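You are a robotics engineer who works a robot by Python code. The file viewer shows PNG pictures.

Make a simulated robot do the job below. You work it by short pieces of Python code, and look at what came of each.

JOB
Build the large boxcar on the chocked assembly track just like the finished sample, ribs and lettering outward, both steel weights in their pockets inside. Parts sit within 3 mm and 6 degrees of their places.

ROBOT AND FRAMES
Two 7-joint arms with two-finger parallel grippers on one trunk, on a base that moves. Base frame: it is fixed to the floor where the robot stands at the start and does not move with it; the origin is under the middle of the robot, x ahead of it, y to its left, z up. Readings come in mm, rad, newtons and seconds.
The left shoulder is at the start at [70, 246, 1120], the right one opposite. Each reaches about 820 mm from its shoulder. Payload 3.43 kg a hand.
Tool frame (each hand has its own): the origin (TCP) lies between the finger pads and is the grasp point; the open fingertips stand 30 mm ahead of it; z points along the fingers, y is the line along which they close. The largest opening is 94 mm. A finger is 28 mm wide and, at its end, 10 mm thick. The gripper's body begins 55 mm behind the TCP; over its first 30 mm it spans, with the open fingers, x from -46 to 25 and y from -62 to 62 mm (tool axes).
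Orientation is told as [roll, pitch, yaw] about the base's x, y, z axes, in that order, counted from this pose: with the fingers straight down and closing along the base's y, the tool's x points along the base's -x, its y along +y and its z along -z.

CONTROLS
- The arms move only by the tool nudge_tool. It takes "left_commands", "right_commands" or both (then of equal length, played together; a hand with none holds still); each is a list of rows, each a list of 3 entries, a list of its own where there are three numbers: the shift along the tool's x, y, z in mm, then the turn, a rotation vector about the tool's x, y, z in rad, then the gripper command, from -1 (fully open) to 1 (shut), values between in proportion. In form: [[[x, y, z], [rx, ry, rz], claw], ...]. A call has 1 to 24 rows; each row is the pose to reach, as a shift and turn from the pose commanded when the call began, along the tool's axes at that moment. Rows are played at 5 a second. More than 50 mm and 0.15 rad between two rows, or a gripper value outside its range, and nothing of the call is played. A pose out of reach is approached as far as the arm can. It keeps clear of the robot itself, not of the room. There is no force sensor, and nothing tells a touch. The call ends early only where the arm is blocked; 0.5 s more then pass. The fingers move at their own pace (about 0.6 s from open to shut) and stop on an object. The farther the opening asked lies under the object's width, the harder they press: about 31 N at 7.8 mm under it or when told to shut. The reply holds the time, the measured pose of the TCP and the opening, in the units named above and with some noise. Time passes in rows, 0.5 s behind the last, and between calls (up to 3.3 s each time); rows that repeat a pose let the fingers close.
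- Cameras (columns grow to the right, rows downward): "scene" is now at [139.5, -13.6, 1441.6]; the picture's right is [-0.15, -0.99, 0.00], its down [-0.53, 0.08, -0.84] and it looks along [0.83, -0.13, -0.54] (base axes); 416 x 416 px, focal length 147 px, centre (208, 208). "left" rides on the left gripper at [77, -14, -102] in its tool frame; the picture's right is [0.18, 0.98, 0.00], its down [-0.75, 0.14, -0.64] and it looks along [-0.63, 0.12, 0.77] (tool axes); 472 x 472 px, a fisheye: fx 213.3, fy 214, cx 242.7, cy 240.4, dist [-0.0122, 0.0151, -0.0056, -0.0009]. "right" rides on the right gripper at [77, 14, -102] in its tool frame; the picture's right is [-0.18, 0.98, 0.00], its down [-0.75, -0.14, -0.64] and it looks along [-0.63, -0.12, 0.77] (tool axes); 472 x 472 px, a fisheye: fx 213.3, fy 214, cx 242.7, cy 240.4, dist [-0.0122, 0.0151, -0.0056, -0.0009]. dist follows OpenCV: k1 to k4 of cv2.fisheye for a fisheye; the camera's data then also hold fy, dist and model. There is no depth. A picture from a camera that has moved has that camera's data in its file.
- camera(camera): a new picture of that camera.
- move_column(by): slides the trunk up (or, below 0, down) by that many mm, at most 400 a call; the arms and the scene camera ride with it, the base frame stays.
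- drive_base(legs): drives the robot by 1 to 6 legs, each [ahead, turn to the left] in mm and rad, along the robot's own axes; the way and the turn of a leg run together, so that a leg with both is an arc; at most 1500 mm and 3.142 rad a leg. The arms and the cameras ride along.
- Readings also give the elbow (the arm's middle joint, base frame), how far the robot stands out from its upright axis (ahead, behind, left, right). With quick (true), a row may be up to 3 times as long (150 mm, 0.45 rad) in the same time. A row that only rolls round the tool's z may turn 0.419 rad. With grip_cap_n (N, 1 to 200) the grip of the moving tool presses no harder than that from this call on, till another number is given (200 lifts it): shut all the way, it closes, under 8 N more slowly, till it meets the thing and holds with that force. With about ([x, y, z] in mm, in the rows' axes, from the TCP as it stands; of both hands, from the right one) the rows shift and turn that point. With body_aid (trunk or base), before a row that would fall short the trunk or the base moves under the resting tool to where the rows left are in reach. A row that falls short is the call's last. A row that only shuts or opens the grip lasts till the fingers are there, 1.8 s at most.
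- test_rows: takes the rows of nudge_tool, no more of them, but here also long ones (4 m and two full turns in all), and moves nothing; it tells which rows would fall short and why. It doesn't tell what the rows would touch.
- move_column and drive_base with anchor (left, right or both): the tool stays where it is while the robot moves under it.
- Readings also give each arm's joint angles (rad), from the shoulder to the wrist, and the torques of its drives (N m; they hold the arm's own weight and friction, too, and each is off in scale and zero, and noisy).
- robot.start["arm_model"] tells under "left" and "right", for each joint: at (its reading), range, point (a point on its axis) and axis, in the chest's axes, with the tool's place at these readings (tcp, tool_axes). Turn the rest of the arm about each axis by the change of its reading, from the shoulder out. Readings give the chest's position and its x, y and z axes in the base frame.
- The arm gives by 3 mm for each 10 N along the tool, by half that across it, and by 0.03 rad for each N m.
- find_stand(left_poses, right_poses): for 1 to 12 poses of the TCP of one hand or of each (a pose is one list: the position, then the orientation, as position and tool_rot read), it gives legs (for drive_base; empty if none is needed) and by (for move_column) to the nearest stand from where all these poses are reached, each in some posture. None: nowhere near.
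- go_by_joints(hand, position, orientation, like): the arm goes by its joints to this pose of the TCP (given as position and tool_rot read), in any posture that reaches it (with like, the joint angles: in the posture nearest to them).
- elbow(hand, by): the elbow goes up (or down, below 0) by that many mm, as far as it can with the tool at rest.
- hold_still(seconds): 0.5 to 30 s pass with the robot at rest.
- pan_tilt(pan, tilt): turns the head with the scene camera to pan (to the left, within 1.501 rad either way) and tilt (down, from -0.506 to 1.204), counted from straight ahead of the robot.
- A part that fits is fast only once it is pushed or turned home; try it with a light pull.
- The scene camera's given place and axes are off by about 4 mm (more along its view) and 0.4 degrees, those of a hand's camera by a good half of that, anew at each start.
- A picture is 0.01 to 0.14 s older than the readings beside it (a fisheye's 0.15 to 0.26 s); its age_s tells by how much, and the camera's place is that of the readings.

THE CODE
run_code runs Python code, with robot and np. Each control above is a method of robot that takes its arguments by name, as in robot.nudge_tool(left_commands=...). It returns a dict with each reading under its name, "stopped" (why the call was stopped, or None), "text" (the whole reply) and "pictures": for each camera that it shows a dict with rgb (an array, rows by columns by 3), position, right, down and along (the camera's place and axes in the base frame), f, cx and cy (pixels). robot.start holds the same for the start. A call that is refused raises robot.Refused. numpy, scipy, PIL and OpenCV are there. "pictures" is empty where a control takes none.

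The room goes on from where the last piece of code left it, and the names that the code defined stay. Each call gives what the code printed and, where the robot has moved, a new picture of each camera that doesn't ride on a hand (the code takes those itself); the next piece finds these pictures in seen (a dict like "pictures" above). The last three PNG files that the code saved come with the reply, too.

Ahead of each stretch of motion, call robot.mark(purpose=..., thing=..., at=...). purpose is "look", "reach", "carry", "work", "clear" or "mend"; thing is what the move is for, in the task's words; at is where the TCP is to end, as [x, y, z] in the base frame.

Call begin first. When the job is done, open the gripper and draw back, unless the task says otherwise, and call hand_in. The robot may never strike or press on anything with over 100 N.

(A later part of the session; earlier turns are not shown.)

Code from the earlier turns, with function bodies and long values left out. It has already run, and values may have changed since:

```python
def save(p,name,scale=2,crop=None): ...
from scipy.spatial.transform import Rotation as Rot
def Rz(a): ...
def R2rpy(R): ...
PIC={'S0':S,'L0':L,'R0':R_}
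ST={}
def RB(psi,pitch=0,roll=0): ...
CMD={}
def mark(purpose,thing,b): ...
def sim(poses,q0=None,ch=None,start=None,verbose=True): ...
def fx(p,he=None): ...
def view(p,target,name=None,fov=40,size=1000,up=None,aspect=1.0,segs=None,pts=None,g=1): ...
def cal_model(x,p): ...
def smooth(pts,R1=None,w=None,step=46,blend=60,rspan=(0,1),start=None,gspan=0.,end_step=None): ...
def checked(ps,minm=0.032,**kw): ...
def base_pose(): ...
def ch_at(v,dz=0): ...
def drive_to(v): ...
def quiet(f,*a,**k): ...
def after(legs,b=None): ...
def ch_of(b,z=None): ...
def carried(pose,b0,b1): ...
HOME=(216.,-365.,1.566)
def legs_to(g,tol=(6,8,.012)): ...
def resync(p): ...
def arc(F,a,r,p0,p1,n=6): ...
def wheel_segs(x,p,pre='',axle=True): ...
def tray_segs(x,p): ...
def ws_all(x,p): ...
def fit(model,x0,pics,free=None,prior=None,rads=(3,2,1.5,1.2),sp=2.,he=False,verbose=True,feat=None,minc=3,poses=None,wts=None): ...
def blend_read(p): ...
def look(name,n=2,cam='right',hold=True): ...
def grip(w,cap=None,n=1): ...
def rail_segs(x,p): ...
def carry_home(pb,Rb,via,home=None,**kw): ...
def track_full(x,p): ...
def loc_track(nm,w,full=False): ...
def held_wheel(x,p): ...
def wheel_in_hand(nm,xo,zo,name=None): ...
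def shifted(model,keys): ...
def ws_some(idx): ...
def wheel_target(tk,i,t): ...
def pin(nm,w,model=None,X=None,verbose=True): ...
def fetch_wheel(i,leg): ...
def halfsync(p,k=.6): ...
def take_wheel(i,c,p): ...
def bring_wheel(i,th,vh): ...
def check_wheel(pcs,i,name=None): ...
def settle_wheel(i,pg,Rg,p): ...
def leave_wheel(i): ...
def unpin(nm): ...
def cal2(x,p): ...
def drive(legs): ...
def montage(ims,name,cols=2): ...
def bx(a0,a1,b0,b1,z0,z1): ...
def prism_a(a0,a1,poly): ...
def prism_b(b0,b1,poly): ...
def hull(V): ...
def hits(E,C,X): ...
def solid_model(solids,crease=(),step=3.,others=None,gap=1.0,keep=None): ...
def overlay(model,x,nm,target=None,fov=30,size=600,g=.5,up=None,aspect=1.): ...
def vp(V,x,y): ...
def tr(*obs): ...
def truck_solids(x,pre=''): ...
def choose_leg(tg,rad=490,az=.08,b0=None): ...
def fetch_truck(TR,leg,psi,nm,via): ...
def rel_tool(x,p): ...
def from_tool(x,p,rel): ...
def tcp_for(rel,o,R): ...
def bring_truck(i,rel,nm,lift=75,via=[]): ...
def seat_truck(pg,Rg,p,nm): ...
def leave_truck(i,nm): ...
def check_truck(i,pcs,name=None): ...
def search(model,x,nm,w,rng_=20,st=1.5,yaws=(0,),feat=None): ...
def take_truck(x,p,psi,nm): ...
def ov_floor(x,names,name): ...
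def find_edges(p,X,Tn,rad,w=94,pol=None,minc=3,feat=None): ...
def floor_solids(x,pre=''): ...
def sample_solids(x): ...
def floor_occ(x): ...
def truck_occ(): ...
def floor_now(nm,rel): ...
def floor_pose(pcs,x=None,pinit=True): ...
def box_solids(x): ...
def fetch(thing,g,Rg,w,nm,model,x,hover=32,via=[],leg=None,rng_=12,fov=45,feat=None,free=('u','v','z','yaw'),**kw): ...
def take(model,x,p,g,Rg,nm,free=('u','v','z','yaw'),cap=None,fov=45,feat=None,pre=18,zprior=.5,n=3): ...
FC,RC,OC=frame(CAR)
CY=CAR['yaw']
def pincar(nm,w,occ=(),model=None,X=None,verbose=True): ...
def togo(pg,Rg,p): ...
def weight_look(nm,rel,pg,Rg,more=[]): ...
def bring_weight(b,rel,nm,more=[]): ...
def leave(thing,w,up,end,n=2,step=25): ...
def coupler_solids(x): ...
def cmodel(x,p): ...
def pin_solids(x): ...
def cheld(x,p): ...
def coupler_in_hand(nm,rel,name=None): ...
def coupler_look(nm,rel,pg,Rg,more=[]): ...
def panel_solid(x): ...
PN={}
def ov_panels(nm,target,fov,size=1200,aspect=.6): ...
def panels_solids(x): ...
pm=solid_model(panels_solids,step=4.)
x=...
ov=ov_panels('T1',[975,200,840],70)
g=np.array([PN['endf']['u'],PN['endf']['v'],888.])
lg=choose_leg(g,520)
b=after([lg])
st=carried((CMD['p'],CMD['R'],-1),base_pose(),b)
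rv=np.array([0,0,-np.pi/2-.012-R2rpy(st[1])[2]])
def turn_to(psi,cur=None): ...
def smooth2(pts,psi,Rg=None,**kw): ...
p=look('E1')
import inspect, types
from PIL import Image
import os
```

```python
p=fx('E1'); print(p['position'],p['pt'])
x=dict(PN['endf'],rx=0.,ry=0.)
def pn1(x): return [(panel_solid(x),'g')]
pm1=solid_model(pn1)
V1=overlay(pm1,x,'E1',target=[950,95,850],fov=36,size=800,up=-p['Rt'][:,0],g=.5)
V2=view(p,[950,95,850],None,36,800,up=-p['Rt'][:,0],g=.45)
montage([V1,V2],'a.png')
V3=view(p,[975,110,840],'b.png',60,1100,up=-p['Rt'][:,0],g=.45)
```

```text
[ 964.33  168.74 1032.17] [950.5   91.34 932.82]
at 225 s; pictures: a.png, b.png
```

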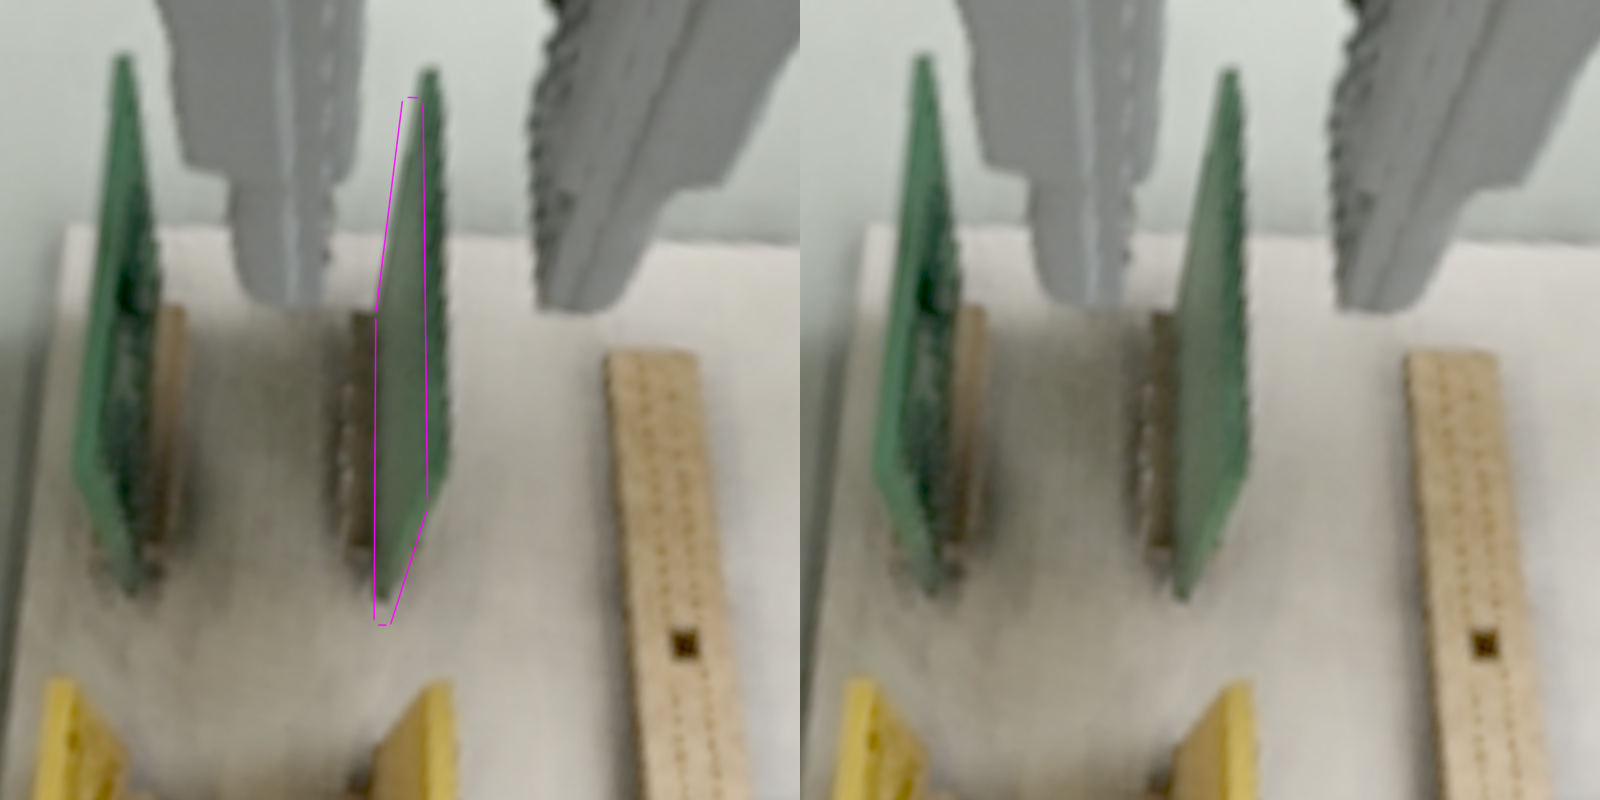

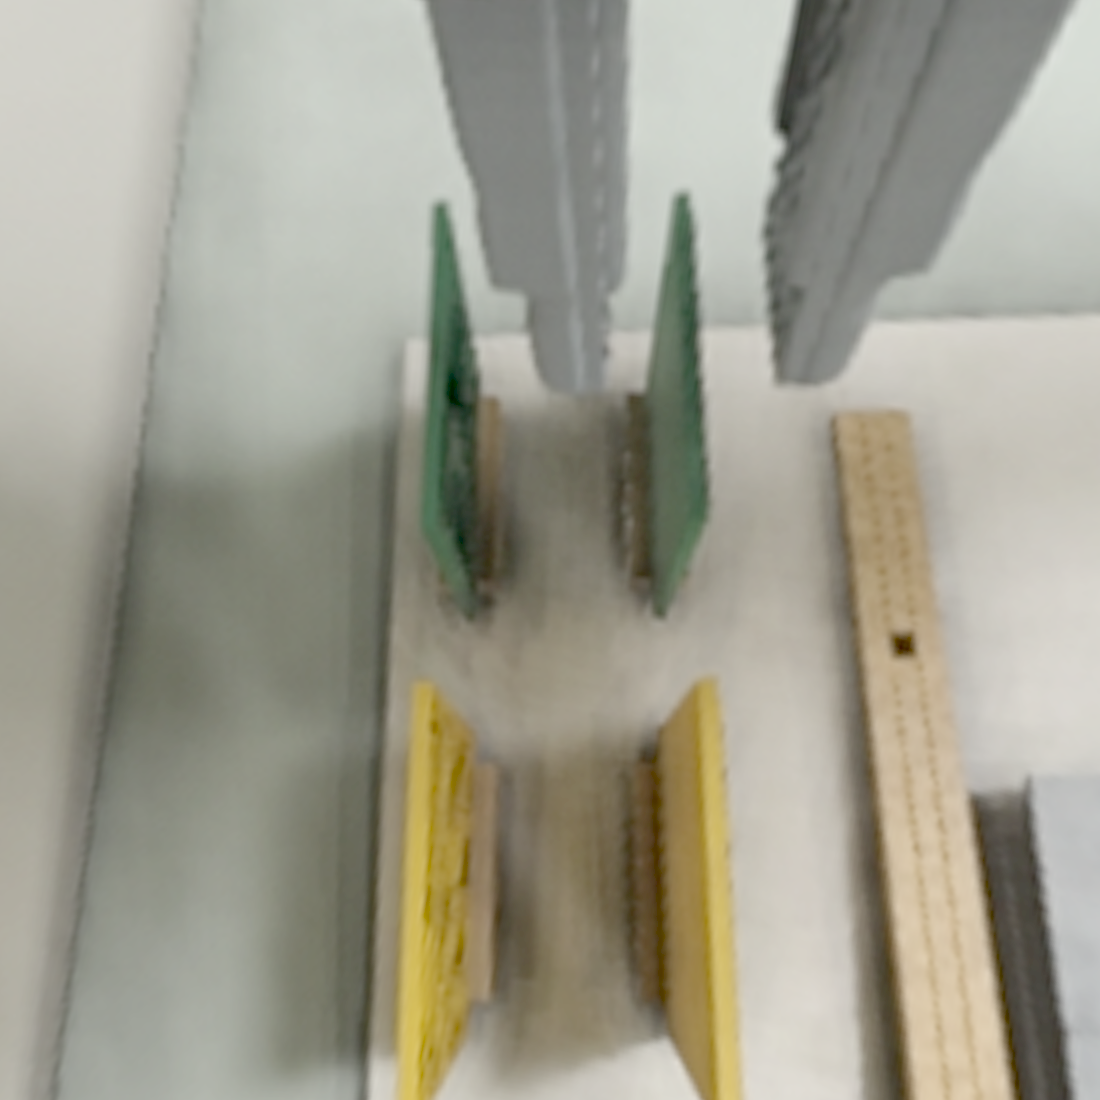

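```python
for nm in ['T1','T2','T3','R3','H1','H2','H2g','C1','C1g','F1','K1x','K2','W1','W2','W3','S5','R4','R5','F3','F4','H1p','H2p','C1p','C1d','P4','Q1','Q2']:
    q=fx(nm); print(nm,np.round(q['position']),np.round(q['along'],2),q.get('model'))
ims=[]
for nm in ['T1','H2','C1','F1']:
    ims.append(view(fx(nm),[972,90,845],None,28,600,g=.6))
montage(ims,'a.png')
```

```text
T1 [ 840.    0. 1018.] [-0.3   0.57 -0.77] fisheye
T2 [ 578.  333. 1010.] [ 0.62 -0.12 -0.77] fisheye
T3 [547. 323. 977.] [ 0.63 -0.12 -0.77] fisheye
R3 [ 783. -127. 1066.] [-0.55  0.33 -0.77] fisheye
H1 [657. 166. 973.] [-0.08  0.63 -0.77] fisheye
H2 [699. 378. 977.] [ 0.1   0.63 -0.77] fisheye
H2g [698. 379. 944.] [ 0.1   0.63 -0.77] fisheye
C1 [776. 377. 962.] [-0.18  0.62 -0.77] fisheye
C1g [777. 377. 939.] [-0.18  0.61 -0.77] fisheye
F1 [656. 221. 995.] [ 0.63 -0.05 -0.77] fisheye
K1x [606.  66. 962.] [ 0.17  0.61 -0.77] fisheye
K2 [760. 119. 981.] [ 0.6  -0.22 -0.77] fisheye
W1 [546. 374. 971.] [ 0.63 -0.13 -0.77] fisheye
W2 [551. 423. 971.] [ 0.63 -0.13 -0.77] fisheye
W3 [548. 477. 969.] [ 0.62 -0.13 -0.77] fisheye
S5 [ 232. -204. 1526.] [ 0.56  0.47 -0.68] None
R4 [ 984. -368. 1040.] [-0.62  0.18 -0.77] fisheye
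R5 [ 886. -615. 1016.] [ 0.17  0.62 -0.77] fisheye
F3 [ 860. -454. 1010.] [ 0.61 -0.17 -0.78] fisheye
F4 [ 862. -454. 1001.] [ 0.61 -0.17 -0.78] fisheye
H1p [ 912. -592. 1002.] [ 0.18  0.62 -0.77] fisheye
H2p [ 920. -511. 1004.] [ 0.18  0.61 -0.77] fisheye
C1p [ 933. -383. 1004.] [ 0.18  0.61 -0.77] fisheye
C1d [ 936. -316. 1050.] [ 0.18  0.62 -0.77] fisheye
P4 [ 867. -336.  957.] [ 0.62 -0.17 -0.77] fisheye
Q1 [ 850. -547.  991.] [ 0.62 -0.17 -0.77] fisheye
Q2 [ 867. -357.  990.] [ 0.63 -0.16 -0.76] fisheye
at 225 s; pictures: a.png
```

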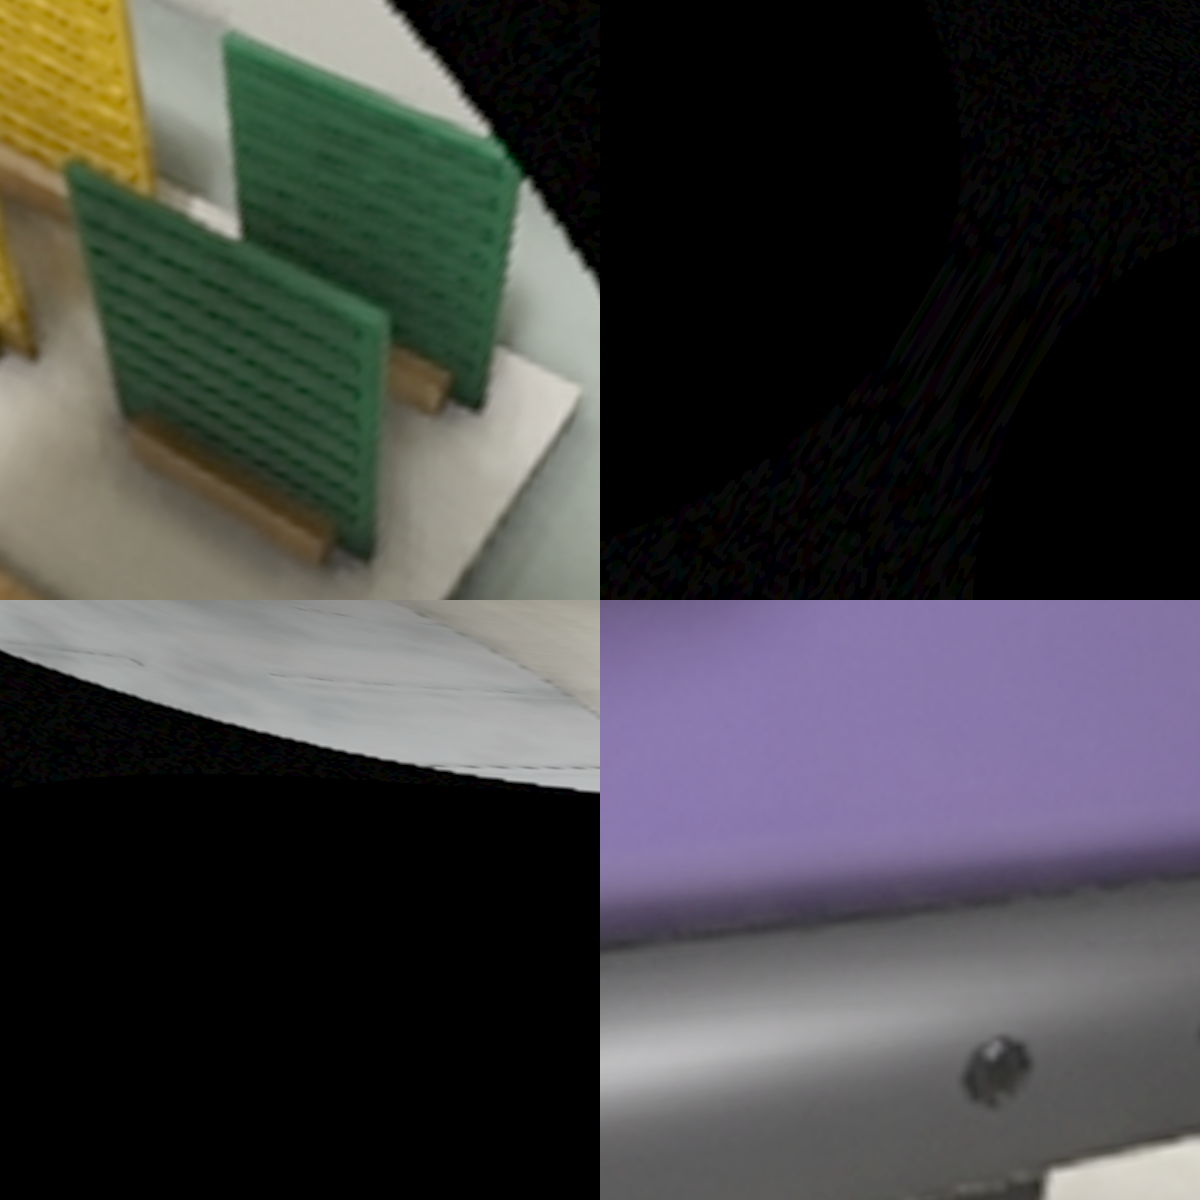

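```python
green=lambda im:(im[...,1]-.5*(im[...,0]+im[...,2]))*3
x=dict(PN['endf'],rx=0.,ry=-0.035,v=86.5,u=950.3,ha=1.6)
for it in range(2):
    x=fit(pm1,x,[('E1',24)],free=['u','v','yaw','ry','hb','h'],prior={'yaw':.01},rads=(3,2,1.5,1.2),sp=1.5)
ims=[overlay(pm1,x,'E1',target=[950,95,850],fov=32,size=700,up=-p['Rt'][:,0],g=.5)]
for nm in ['T1','K2','R3']:
    ims.append(overlay(pm1,x,nm,target=[950,88,845],fov=30 if nm!='R3' else 20,size=700,g=.6))
montage(ims,'a.png')
```

```text
u=948.85(0.26) v=81.22(1.57) yaw=-0.0119(0.0062) ry=-0.0352(0.0069) hb=33.99(1.19) h=69.15(3.51)
  n [90] med|r| [0.1]
u=948.89(0.26) v=81.39(1.59) yaw=-0.0115(0.0061) ry=-0.0353(0.0068) hb=33.87(1.20) h=69.34(3.52)
  n [90] med|r| [0.11]
at 225 s; pictures: a.png
```

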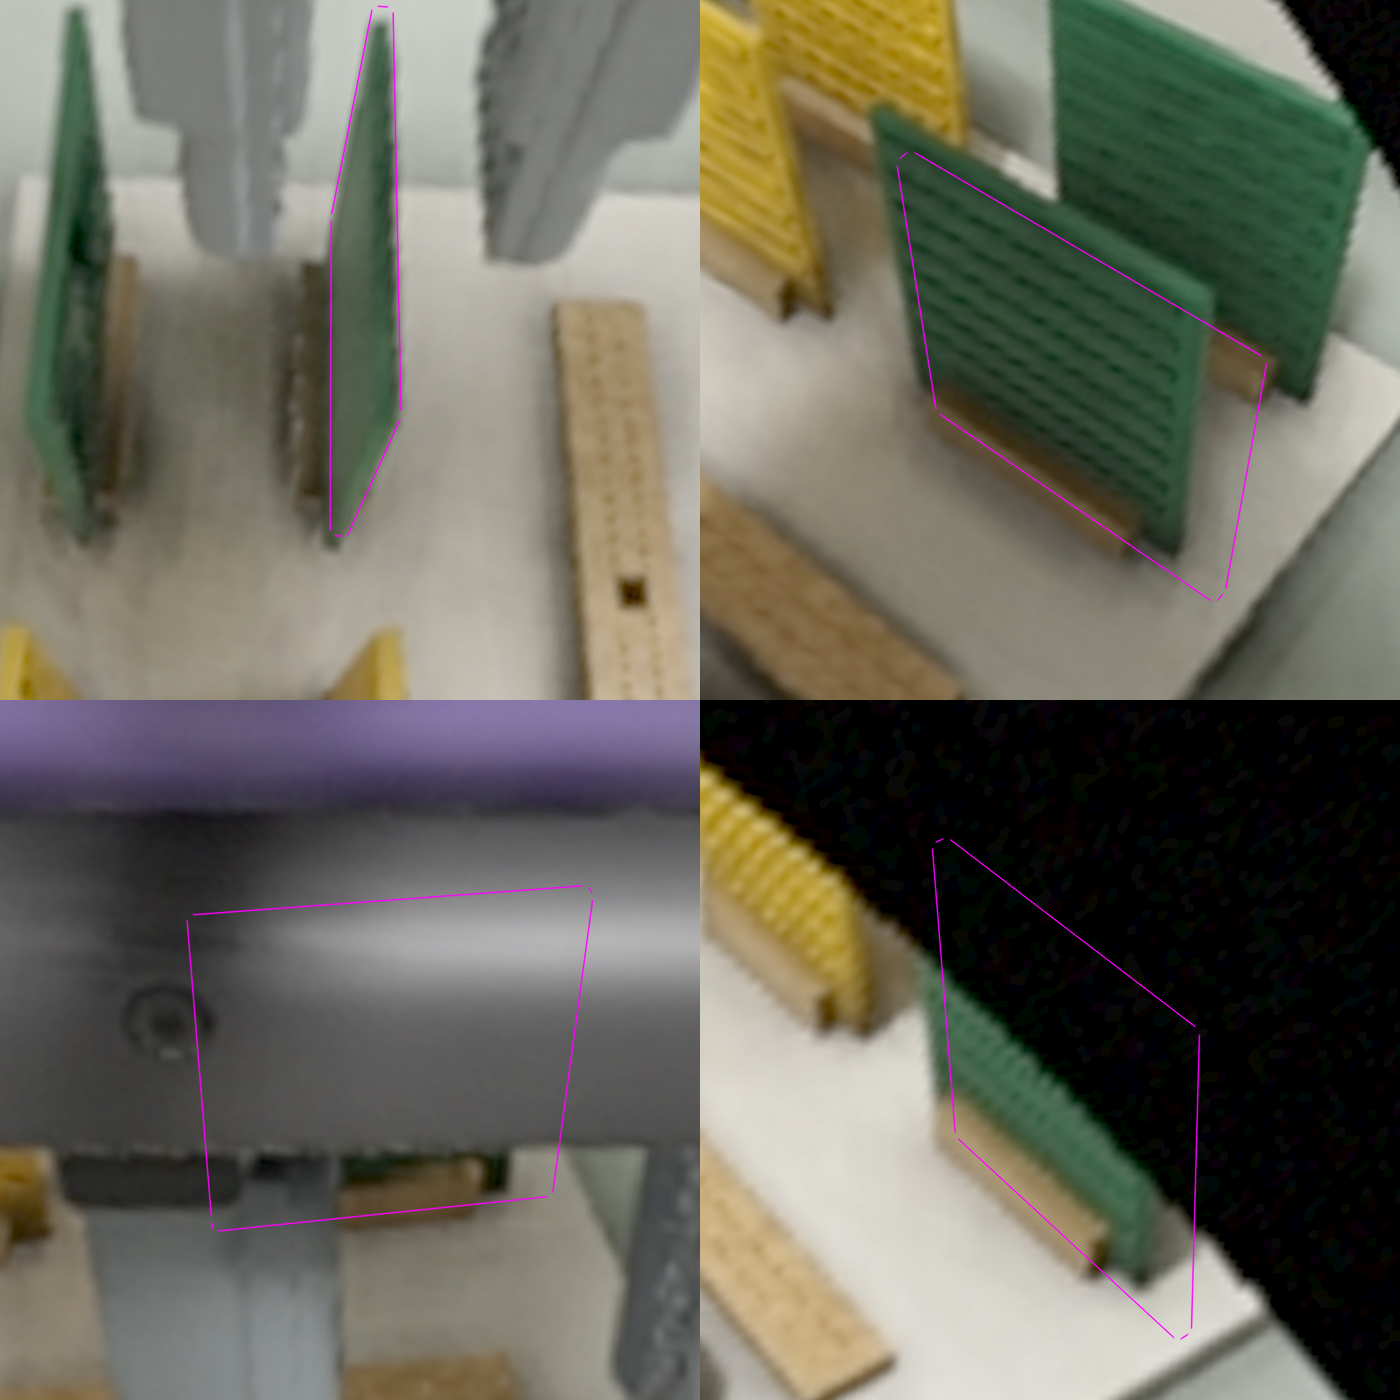

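```python
p=fx('E1'); V=view(p,[950,95,850],None,36,800,up=-p['Rt'][:,0],g=.45)
def ray(V,x,y):
    d=V['along']+(x-V['cx'])/V['f']*V['right']+(y-V['cy'])/V['f']*V['down']; return V['position'],d/np.linalg.norm(d)
def on(V,x,y,axis,val):
    C,d=ray(V,x,y); return C+d*(val-C[axis])/d[axis]
for nm,(bn,tn,tf) in {'front':((383,603),(436,472),(430,66)),'back':((130,598),(88,470),(123,52))}.items():
    B=on(V,*bn,2,806.8); T=on(V,*tn,1,B[1]); Fq=on(V,*tf,2,T[2]); print(nm,B,T,Fq)
    print('  with top 880',on(V,*tn,2,880.2),on(V,*tf,2,880.2))
x=dict(PN['endf'],rx=0.,ry=-0.035,v=89,u=949.8,ha=1.6)
x=fit(pm1,x,[('E1',24),('T1',None)],free=['u','v','yaw','ry','hb','h'],prior={'yaw':.01},rads=(3,2,1.5,1.2),sp=1.5,poses=(1.,.003))
print(PIC['T1'].get('w'))
ims=[overlay(pm1,x,'E1',target=[950,95,850],fov=34,size=700,up=-p['Rt'][:,0],g=.5),overlay(pm1,x,'T1',target=[950,88,845],fov=30,size=700,g=.6)]
montage(ims,'a.png')
```

```text
front [950.34 118.17 806.8 ] [948.08 118.17 882.75] [947.37  54.93 882.75]
  with top 880 [947.8  117.31 880.2 ] [947.08  52.99 880.2 ]
back [996.71 117.34 806.8 ] [992.67 117.34 879.73] [992.74  51.99 879.73]
  with top 880 [992.58 117.5  880.2 ] [992.65  52.35 880.2 ]
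u=950.12(0.93) v=87.66(0.89) yaw=-0.0082(0.0040) ry=-0.0378(0.0034) hb=31.40(0.23) h=74.46(0.55)
  n [175, 178] med|r| [0.15, 0.13]
[[-0.05  1.38 -0.47  2.66 -1.09 -0.43]
 [ 0.05 -1.38 -0.59 -2.11  1.61 -1.52]]
94.1
at 225 s; pictures: a.png
```

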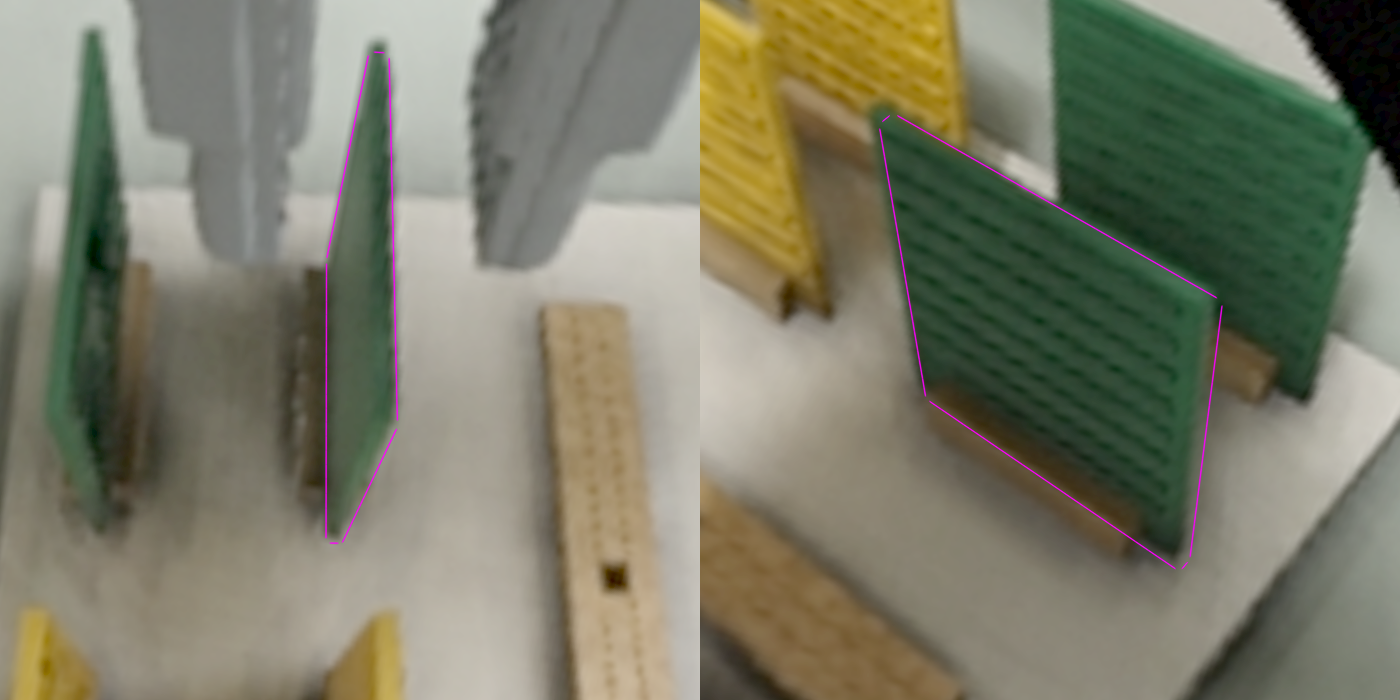

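```python
p=fx('E1')
x=dict(PN['endf'],rx=0.,ry=-0.036,v=85.7,u=950.1,ha=1.6,hb=31.5,h=74.)
x=fit(pm1,x,[('E1',24)],free=['u','v','yaw','ry'],prior={'yaw':.006},rads=(2,1.5,1.2),sp=1.5)
assert abs(x['v']-85.7)<1.5
g=np.array([x['u']-.5,x['v'],887.]); Rg=RB(-np.pi/2+x['yaw']); mark('reach','end wall',g)
halfsync(p)
checked(smooth([g+[0,0,28],g],Rg,step=15,end_step=8,rspan=(0,.4),blend=6)+[(g,Rg,1.)]*3,grip_cap_n=200)
p=look('E1g',hold=False)
XE=fit(pm1,dict(x,ry=0),[('E1g',p['w'])],free=['u','v','yaw','ry'],prior={'yaw':.006,'ry':.02},rads=(2,1.5,1.2),sp=1.5)
rel=rel_tool(XE,p); print(rel[0]); print(rel[1]*1000)
montage([overlay(pm1,XE,'E1g',target=[950,95,845],fov=40,size=750,up=-p['Rt'][:,0],g=.5),view(p,[950,95,845],None,40,750,up=-p['Rt'][:,0],g=.5)],'a.png')
```

```text
u=949.61(0.23) v=84.82(0.51) yaw=-0.0059(0.0030) ry=-0.0341(0.0034)
  n [125] med|r| [0.15]
t 227.1 tcp [949.19  84.81 886.  ] err [ 0.09 -0.01 -1.  ] rot err(mrad) [-3.99  1.03 -3.33] open 6.2 q [-0.35  2.01  1.83  1.27  0.39 -0.84  1.91] chest [ 206.68 -121.11 1218.3 ]
E1g tcp [949.68  85.6  886.63] rpy [    0.39     0.51 -1579.19] off cmd [ 0.57  0.79 -0.37] [ 0.51 -0.39 -2.51] blend [-0.49 -0.79 -0.03] w 6.2
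u=949.24(0.20) v=84.81(0.70) yaw=-0.0071(0.0057) ry=-0.0058(0.0036)
  n [57] med|r| [0.2]
[-0.84 -0.46 79.83]
[[   1.26 1000.      0.5 ]
 [ 999.98   -1.25   -5.37]
 [  -5.37    0.51 -999.99]]
at 227 s; pictures: scene, a.png
```

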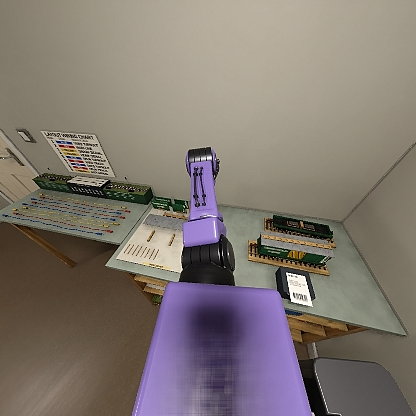

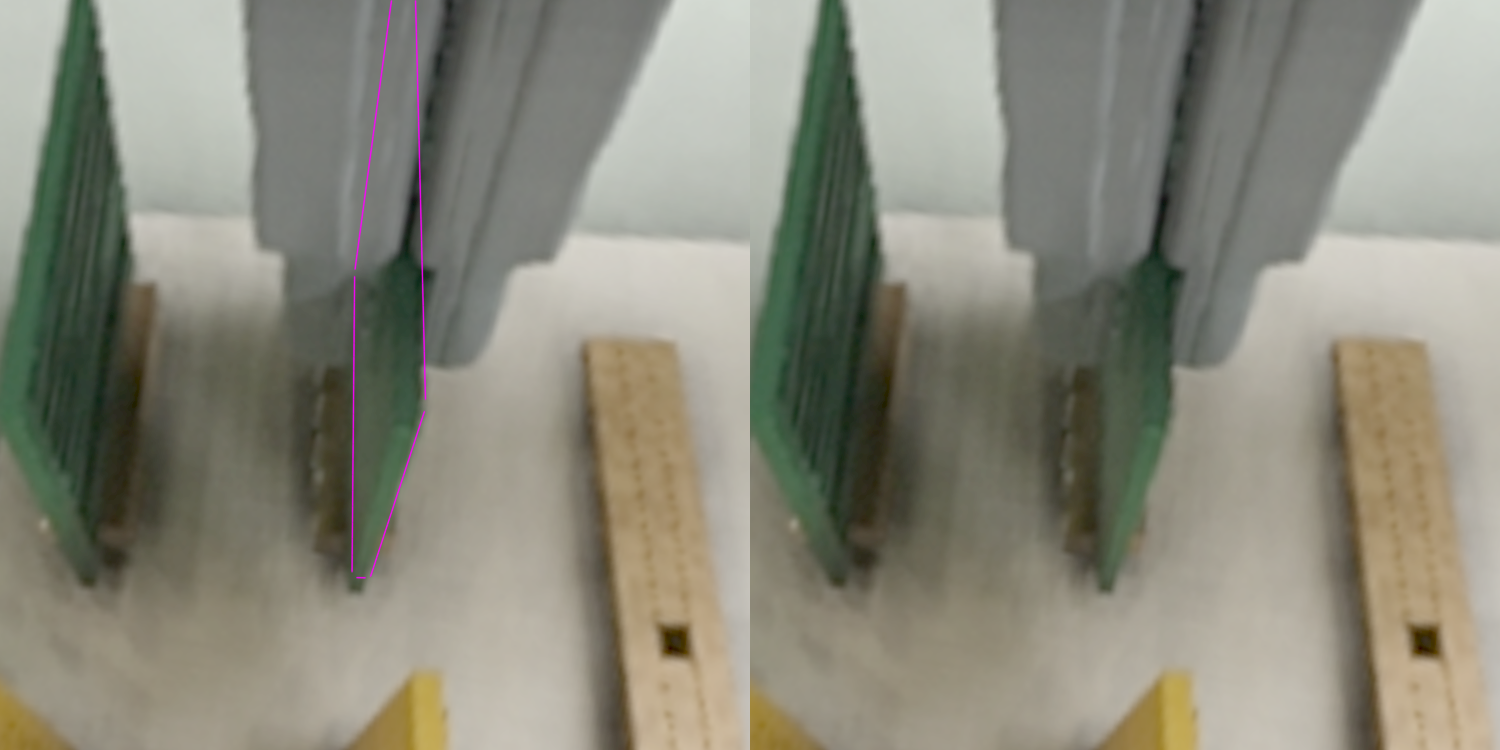

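```python
p=look('E1h',hold=False)
V=view(p,[950,100,855],'a.png',36,1100,up=-p['Rt'][:,0],g=.5)
```

```text
E1h tcp [949.68  85.6  886.63] rpy [    0.39     0.51 -1579.19] off cmd [ 0.57  0.79 -0.37] [ 0.51 -0.39 -2.51] blend [-0.49 -0.79 -0.03] w 6.2
at 227 s; pictures: a.png
```

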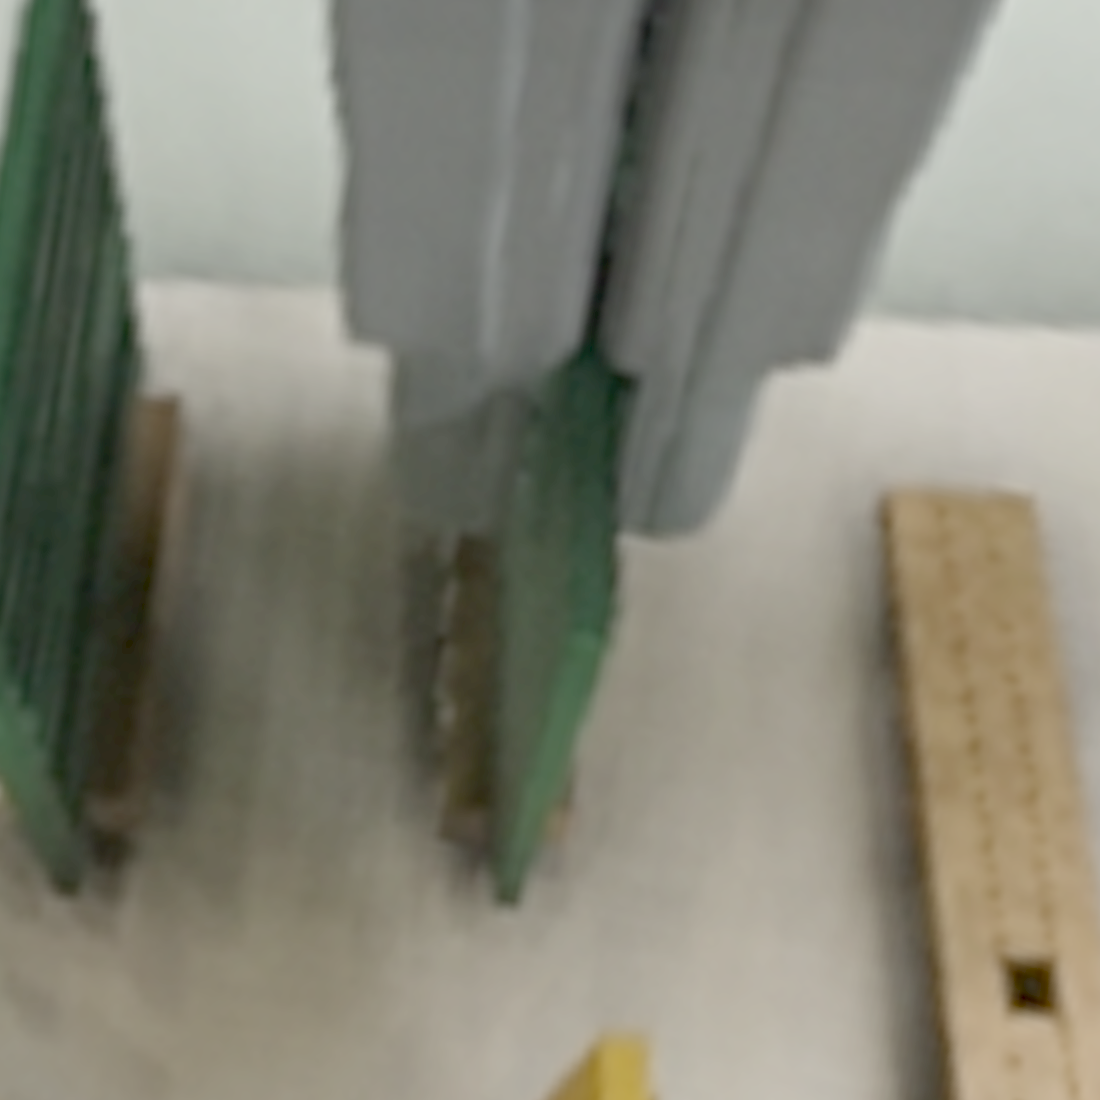

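```python
r=robot.camera(camera='right'); print({k:v for k,v in r.items() if k not in('pictures',)})
```

```text
{'stopped': None, 'text': 'taken', 'taken': ''}
at 227 s; pictures: none, as the robot has not moved
```

```python
print(ST['stands out'], base_pose())
o=FC([0,-147,4.2]); Rw=Rz(CY+np.pi/2)
rel0=(np.array([0,-.4,80.]),np.array([[0,1,0],[1,0,0],[0,0,-1.]]))
pg,Rg=tcp_for(rel0,o,Rw); print(pg,R2rpy(Rg))
b0=base_pose(); hb_=pg+[0,0,36]
c=carried((hb_,Rg,0),HOME,b0); print(c[0],R2rpy(c[1]))
ps=smooth([CMD['p']+[0,0,88],[940,-60,985],c[0]],c[1],rspan=(.25,.95),blend=30)
o1=sim(ps); print(np.round(o1,2))
o2=sim([(pg,Rg,1)],q0=o1[-1,:7],ch=ch_of(HOME),start=(hb_,Rg,1))
```

```text
[599.0, 272.0, 434.0, 815.0] (np.float64(206.67860325819183), np.float64(-121.11339709232394), np.float64(1.6991803618584587))
[ 922.   -618.68  935.86] [ 0.    0.   -0.09]
[ 940.11 -278.8   971.86] [0.   0.   0.04]
sim end q [ 0.9   2.41  0.69  1.1   0.1  -1.14 -0.11] elbow [ 669.82 -165.81 1326.02] min elbow z 1326 max err 0.0 min margin 0.16
[[  -0.3     2.13    1.76    1.34    0.44   -0.91    1.9   695.34   56.22 1339.34    0.      0.44]
 [  -0.25    2.22    1.69    1.39    0.47   -0.97    1.89  682.37   51.93 1365.61    0.      0.34]
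 [  -0.16    2.25    1.58    1.43    0.47   -0.96    1.75  681.04   36.88 1374.13    0.      0.32]
 [  -0.08    2.26    1.5     1.46    0.45   -0.95    1.57  681.41   22.1  1378.24    0.      0.31]
 [  -0.01    2.27    1.41    1.47    0.42   -0.94    1.4   681.47    6.81 1381.43    0.      0.3 ]
 [   0.08    2.28    1.33    1.48    0.4    -0.94    1.23  681.22   -9.   1383.64    0.      0.29]
 [   0.16    2.29    1.25    1.48    0.37   -0.94    1.06  681.18  -25.35 1384.01    0.      0.28]
 [   0.24    2.3     1.17    1.46    0.33   -0.95    0.89  681.49  -42.15 1382.19    0.      0.27]
 [   0.33    2.3     1.09    1.44    0.3    -0.95    0.73  681.65  -59.33 1378.72    0.      0.26]
 [   0.42    2.32    1.02    1.41    0.27   -0.97    0.58  681.17  -76.82 1374.16    0.      0.25]
 [   0.51    2.33    0.94    1.37    0.23   -0.99    0.43  680.    -94.56 1368.4     0.      0.24]
 [   0.6     2.35    0.88    1.32    0.19   -1.01    0.28  678.12 -112.39 1361.31    0.      0.22]
 [   0.7     2.37    0.81    1.27    0.15   -1.04    0.13  675.58 -130.1  1352.72    0.      0.2 ]
 [   0.79    2.39    0.76    1.2     0.11   -1.08   -0.01  672.49 -147.38 1342.42    0.      0.17]
 [   0.9     2.41    0.69    1.1     0.1    -1.14   -0.11  669.82 -165.81 1326.02    0.      0.16]]
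sim end q [ 1.    2.37  0.61  1.06  0.07 -1.08 -0.12] elbow [ 676.13 -474.75 1303.55] min elbow z 1304 max err 0.0 min margin 0.20
at 227 s; pictures: none, as the robot has not moved
```

```python
mark('carry','end wall',pg)
ps=smooth([CMD['p']+[0,0,88],[940,-60,985],c[0]],c[1],rspan=(.25,.95),blend=30)
ps=[(CMD['p']+[0,0,14],CMD['R'],1.)]+ps
checked(ps)
p=look('E1c',hold=False)
view(p,p['pt']+p['Rt']@[10,0,50],'a.png',45,1000,up=-p['Rt'][:,0],g=.6,segs=[s[:2] for s in pm1(from_tool(XE,p,rel),dict(p,name='x'))])
```

```text
t 230.9 tcp [ 939.08 -277.67  973.5 ] err [-1.03  1.13  1.64] rot err(mrad) [-5.82 -4.25  2.07] open 6.1 q [ 0.89  2.42  0.7   1.11  0.08 -1.13 -0.1 ] chest [ 205.8  -120.15 1218.8 ]
E1c tcp [ 939.05 -277.31  973.91] rpy [-4.62 -3.31 43.96] off cmd [-1.07  1.49  2.05] [-4.48 -3.51  2.03] blend [ 0.03 -0.36  0.19] w 6.1
at 231 s; pictures: scene, a.png
```

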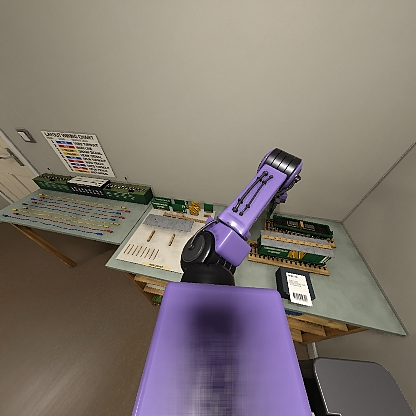

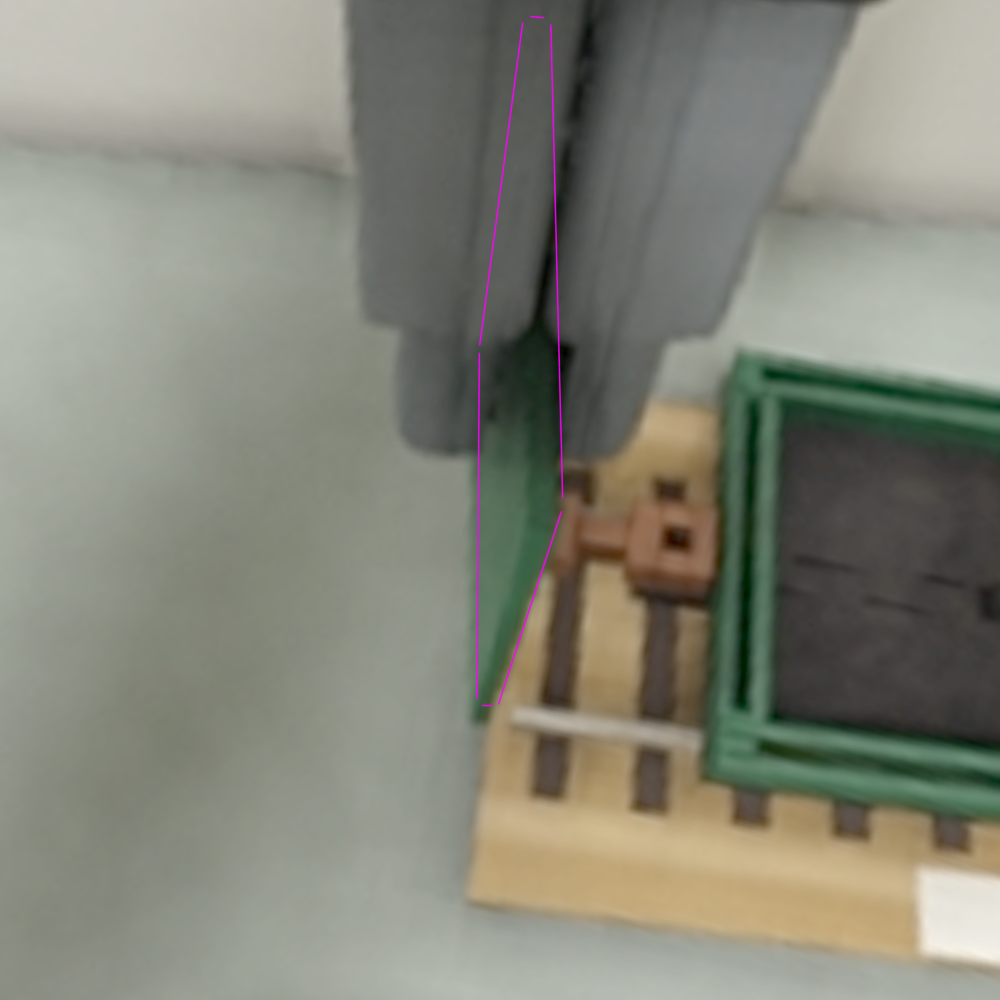

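```python
def tview(nm,c,fov,size=700,segs=None,g=.6,name=None,aspect=1.):
    p=fx(nm); return view(p,p['pt']+p['Rt']@np.array(c,float),name,fov,size,up=-p['Rt'][:,0],g=g,segs=segs,aspect=aspect)
A_=tview('E1c',[31,0,45],20,800); B_=tview('E1h',[31,0,45],20,800)
montage([A_,B_],'a.png')
p=fx('E1c')
def ton(V,p,x,y,axis,val):
    C,d=ray(V,x,y); C=p['Rt'].T@(C-p['pt']); d=p['Rt'].T@d; return C+d*(val-C[axis])/d[axis]
print(p['Rt'].T@(p['position']-p['pt']))
```

```text
[ 78.05  12.01 -99.07]
at 231 s; pictures: a.png
```

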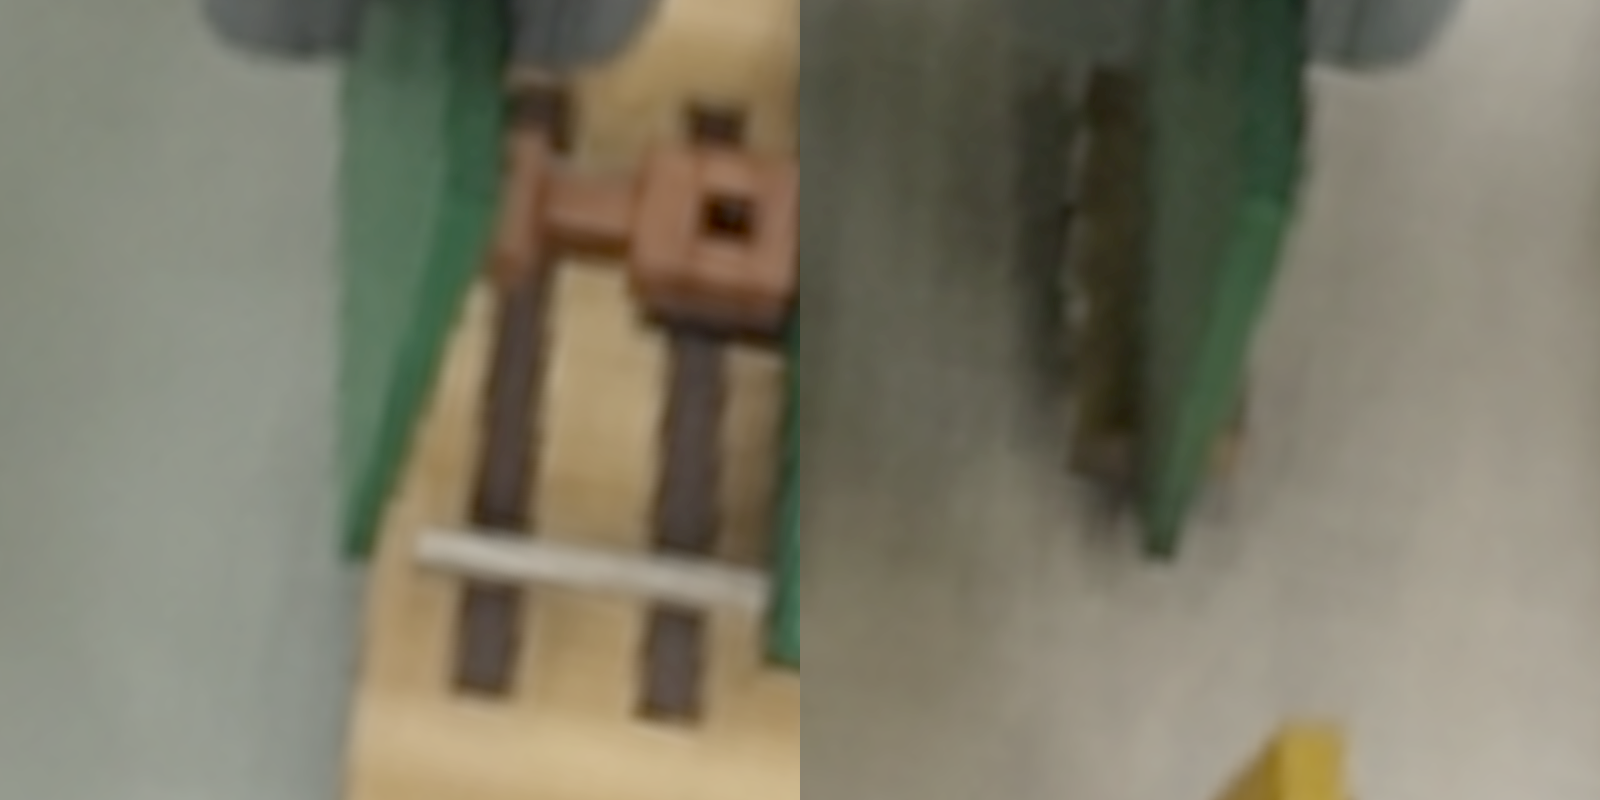

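```python
p=fx('E1c')
Bn=ton(A_,p,354,562,2,79.83); print('bottom near',Bn); print('top near',ton(A_,p,472,200,0,Bn[0]))
print('edges bottom',ton(A_,p,338,555,0,Bn[0]),ton(A_,p,372,555,0,Bn[0]),'top',ton(A_,p,445,200,0,Bn[0]),ton(A_,p,500,205,0,Bn[0]))
# held wall described in the tool frame: x0 = near end, y0 = mid-plane at the bottom, z0 = bottom, lean & skew
def held_pts(x):
    R=Rot.from_rotvec([x['hrx'],x['hry'],x['hyaw']]).as_matrix(); o=np.array([x['x0'],x['y0'],x['z0']])
    return lambda l,t,h:o+R@np.array([-l,t,-h],float)   # l back from the near end, t across, h up
def held(x,p):
    G_=held_pts(x); F=lambda *a:p['pt']+p['Rt']@G_(*a); ha=x['ha']; h=x['h']; L=2*x['hb']; sg=[]
    sg.append((F(0,-ha,2+x.get('cut',0)),F(0,-ha,h-3),None))          # outline, far side of the near edge
    if x.get('inner',1): sg.append((F(0,ha,14+x.get('cut',0)),F(0,ha,h-3),None))   # crease
    if not x.get('cut',0):
        sg.append((F(2,ha,0),F(min(L-2,x['vis']),ha,0),None))                      # bottom edge
        sg+=[(F(0,t,0),F(0,t+.4,0),None) for t in(-.6,-.2,.2)]*2                       # tip
    sg+=[(F(0,t,h),F(0,t+.4,h),None) for t in(-.8,-.4,0,.4)]
    return sg
HW=dict(x0=Bn[0],y0=0.,z0=79.83,hrx=0.,hry=0.,hyaw=0.,ha=1.5,h=74.,hb=31.5,vis=36)
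HW['y0']=Bn[1]
HW=fit(held,HW,[('E1c',None)],free=['x0','y0','hrx','hyaw','ha','h'],rads=(1.5,1.2,1.),sp=1.,minc=1.5)
tview('E1c',[31,0,45],20,900,segs=[s[:2] for s in held(HW,p)],name='a.png');
```

```text
bottom near [33.56  0.85 79.83]
top near [33.56 -0.25  4.75]
edges bottom [33.56  2.27 77.62] [33.56 -0.45 77.39] top [33.56  1.09  4.86] [33.56 -1.72  5.27]
x0=33.49(0.28) y0=0.8075(0.1466) hrx=-0.0169(0.0028) hyaw=-0.0058(0.0089) ha=1.48(0.06) h=74.38(0.87)
  n [170] med|r| [0.15]
at 231 s; pictures: a.png
```

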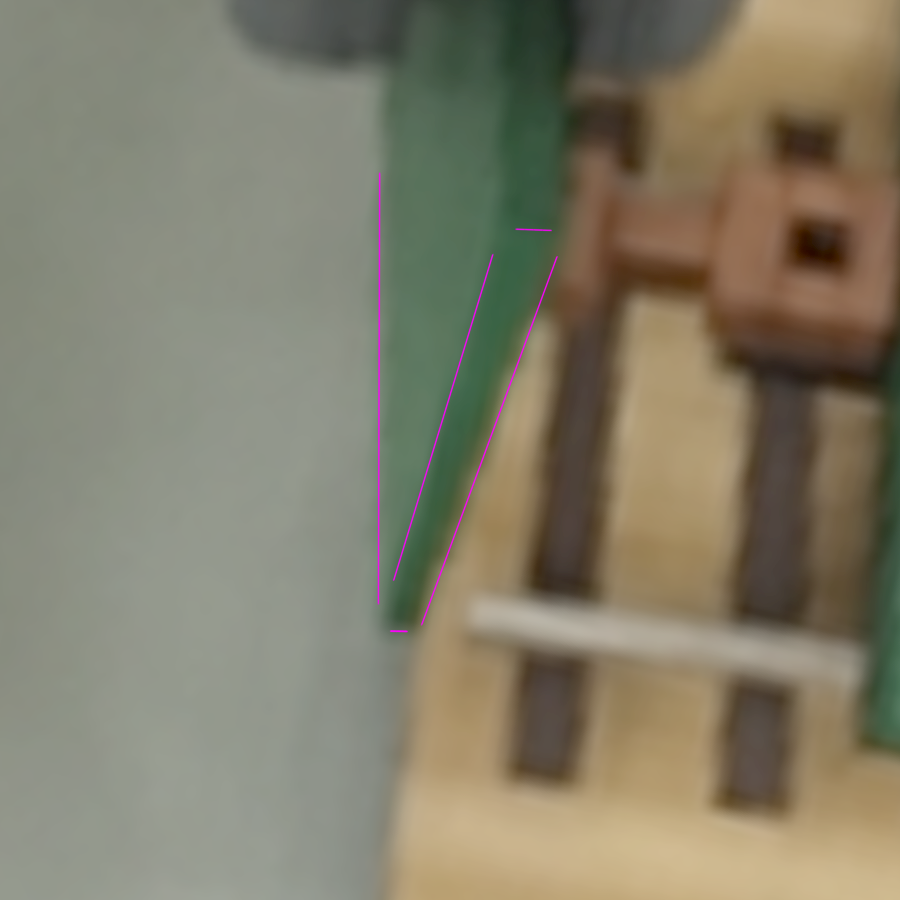

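```python
p=fx('E1c'); A2=tview('E1c',[14,0,15],22,900,g=.45); B2=tview('E1',[14,0,15],30,900,g=.45)
def tsegs(nm,w):
    q=fx(nm); T=lambda a:q['pt']+q['Rt']@np.array(a,float); sg=[]
    for s in(-1,1):
        sg+=[(T([14,s*w/2,-20]),T([14,s*w/2,30])),(T([14,s*w/2,30]),T([14,s*(w/2+10),30])),(T([14,s*w/2,30]),T([-14,s*w/2,30]),(0,255,255))]
    return sg
montage([A2,tview('E1c',[14,0,15],22,900,g=.45,segs=tsegs('E1c',6.1)),B2,tview('E1',[14,0,15],30,900,g=.45,segs=tsegs('E1',24))],'a.png')
for k in ['G1','K2g','F1g','H1g','H2g','C1g']: print(k,PIC[k].get('w'))
```

```text
G1 2.5
K2g 14.9
F1g 13.5
H1g 23.6
H2g 23.3
C1g 13.4
at 231 s; pictures: a.png
```

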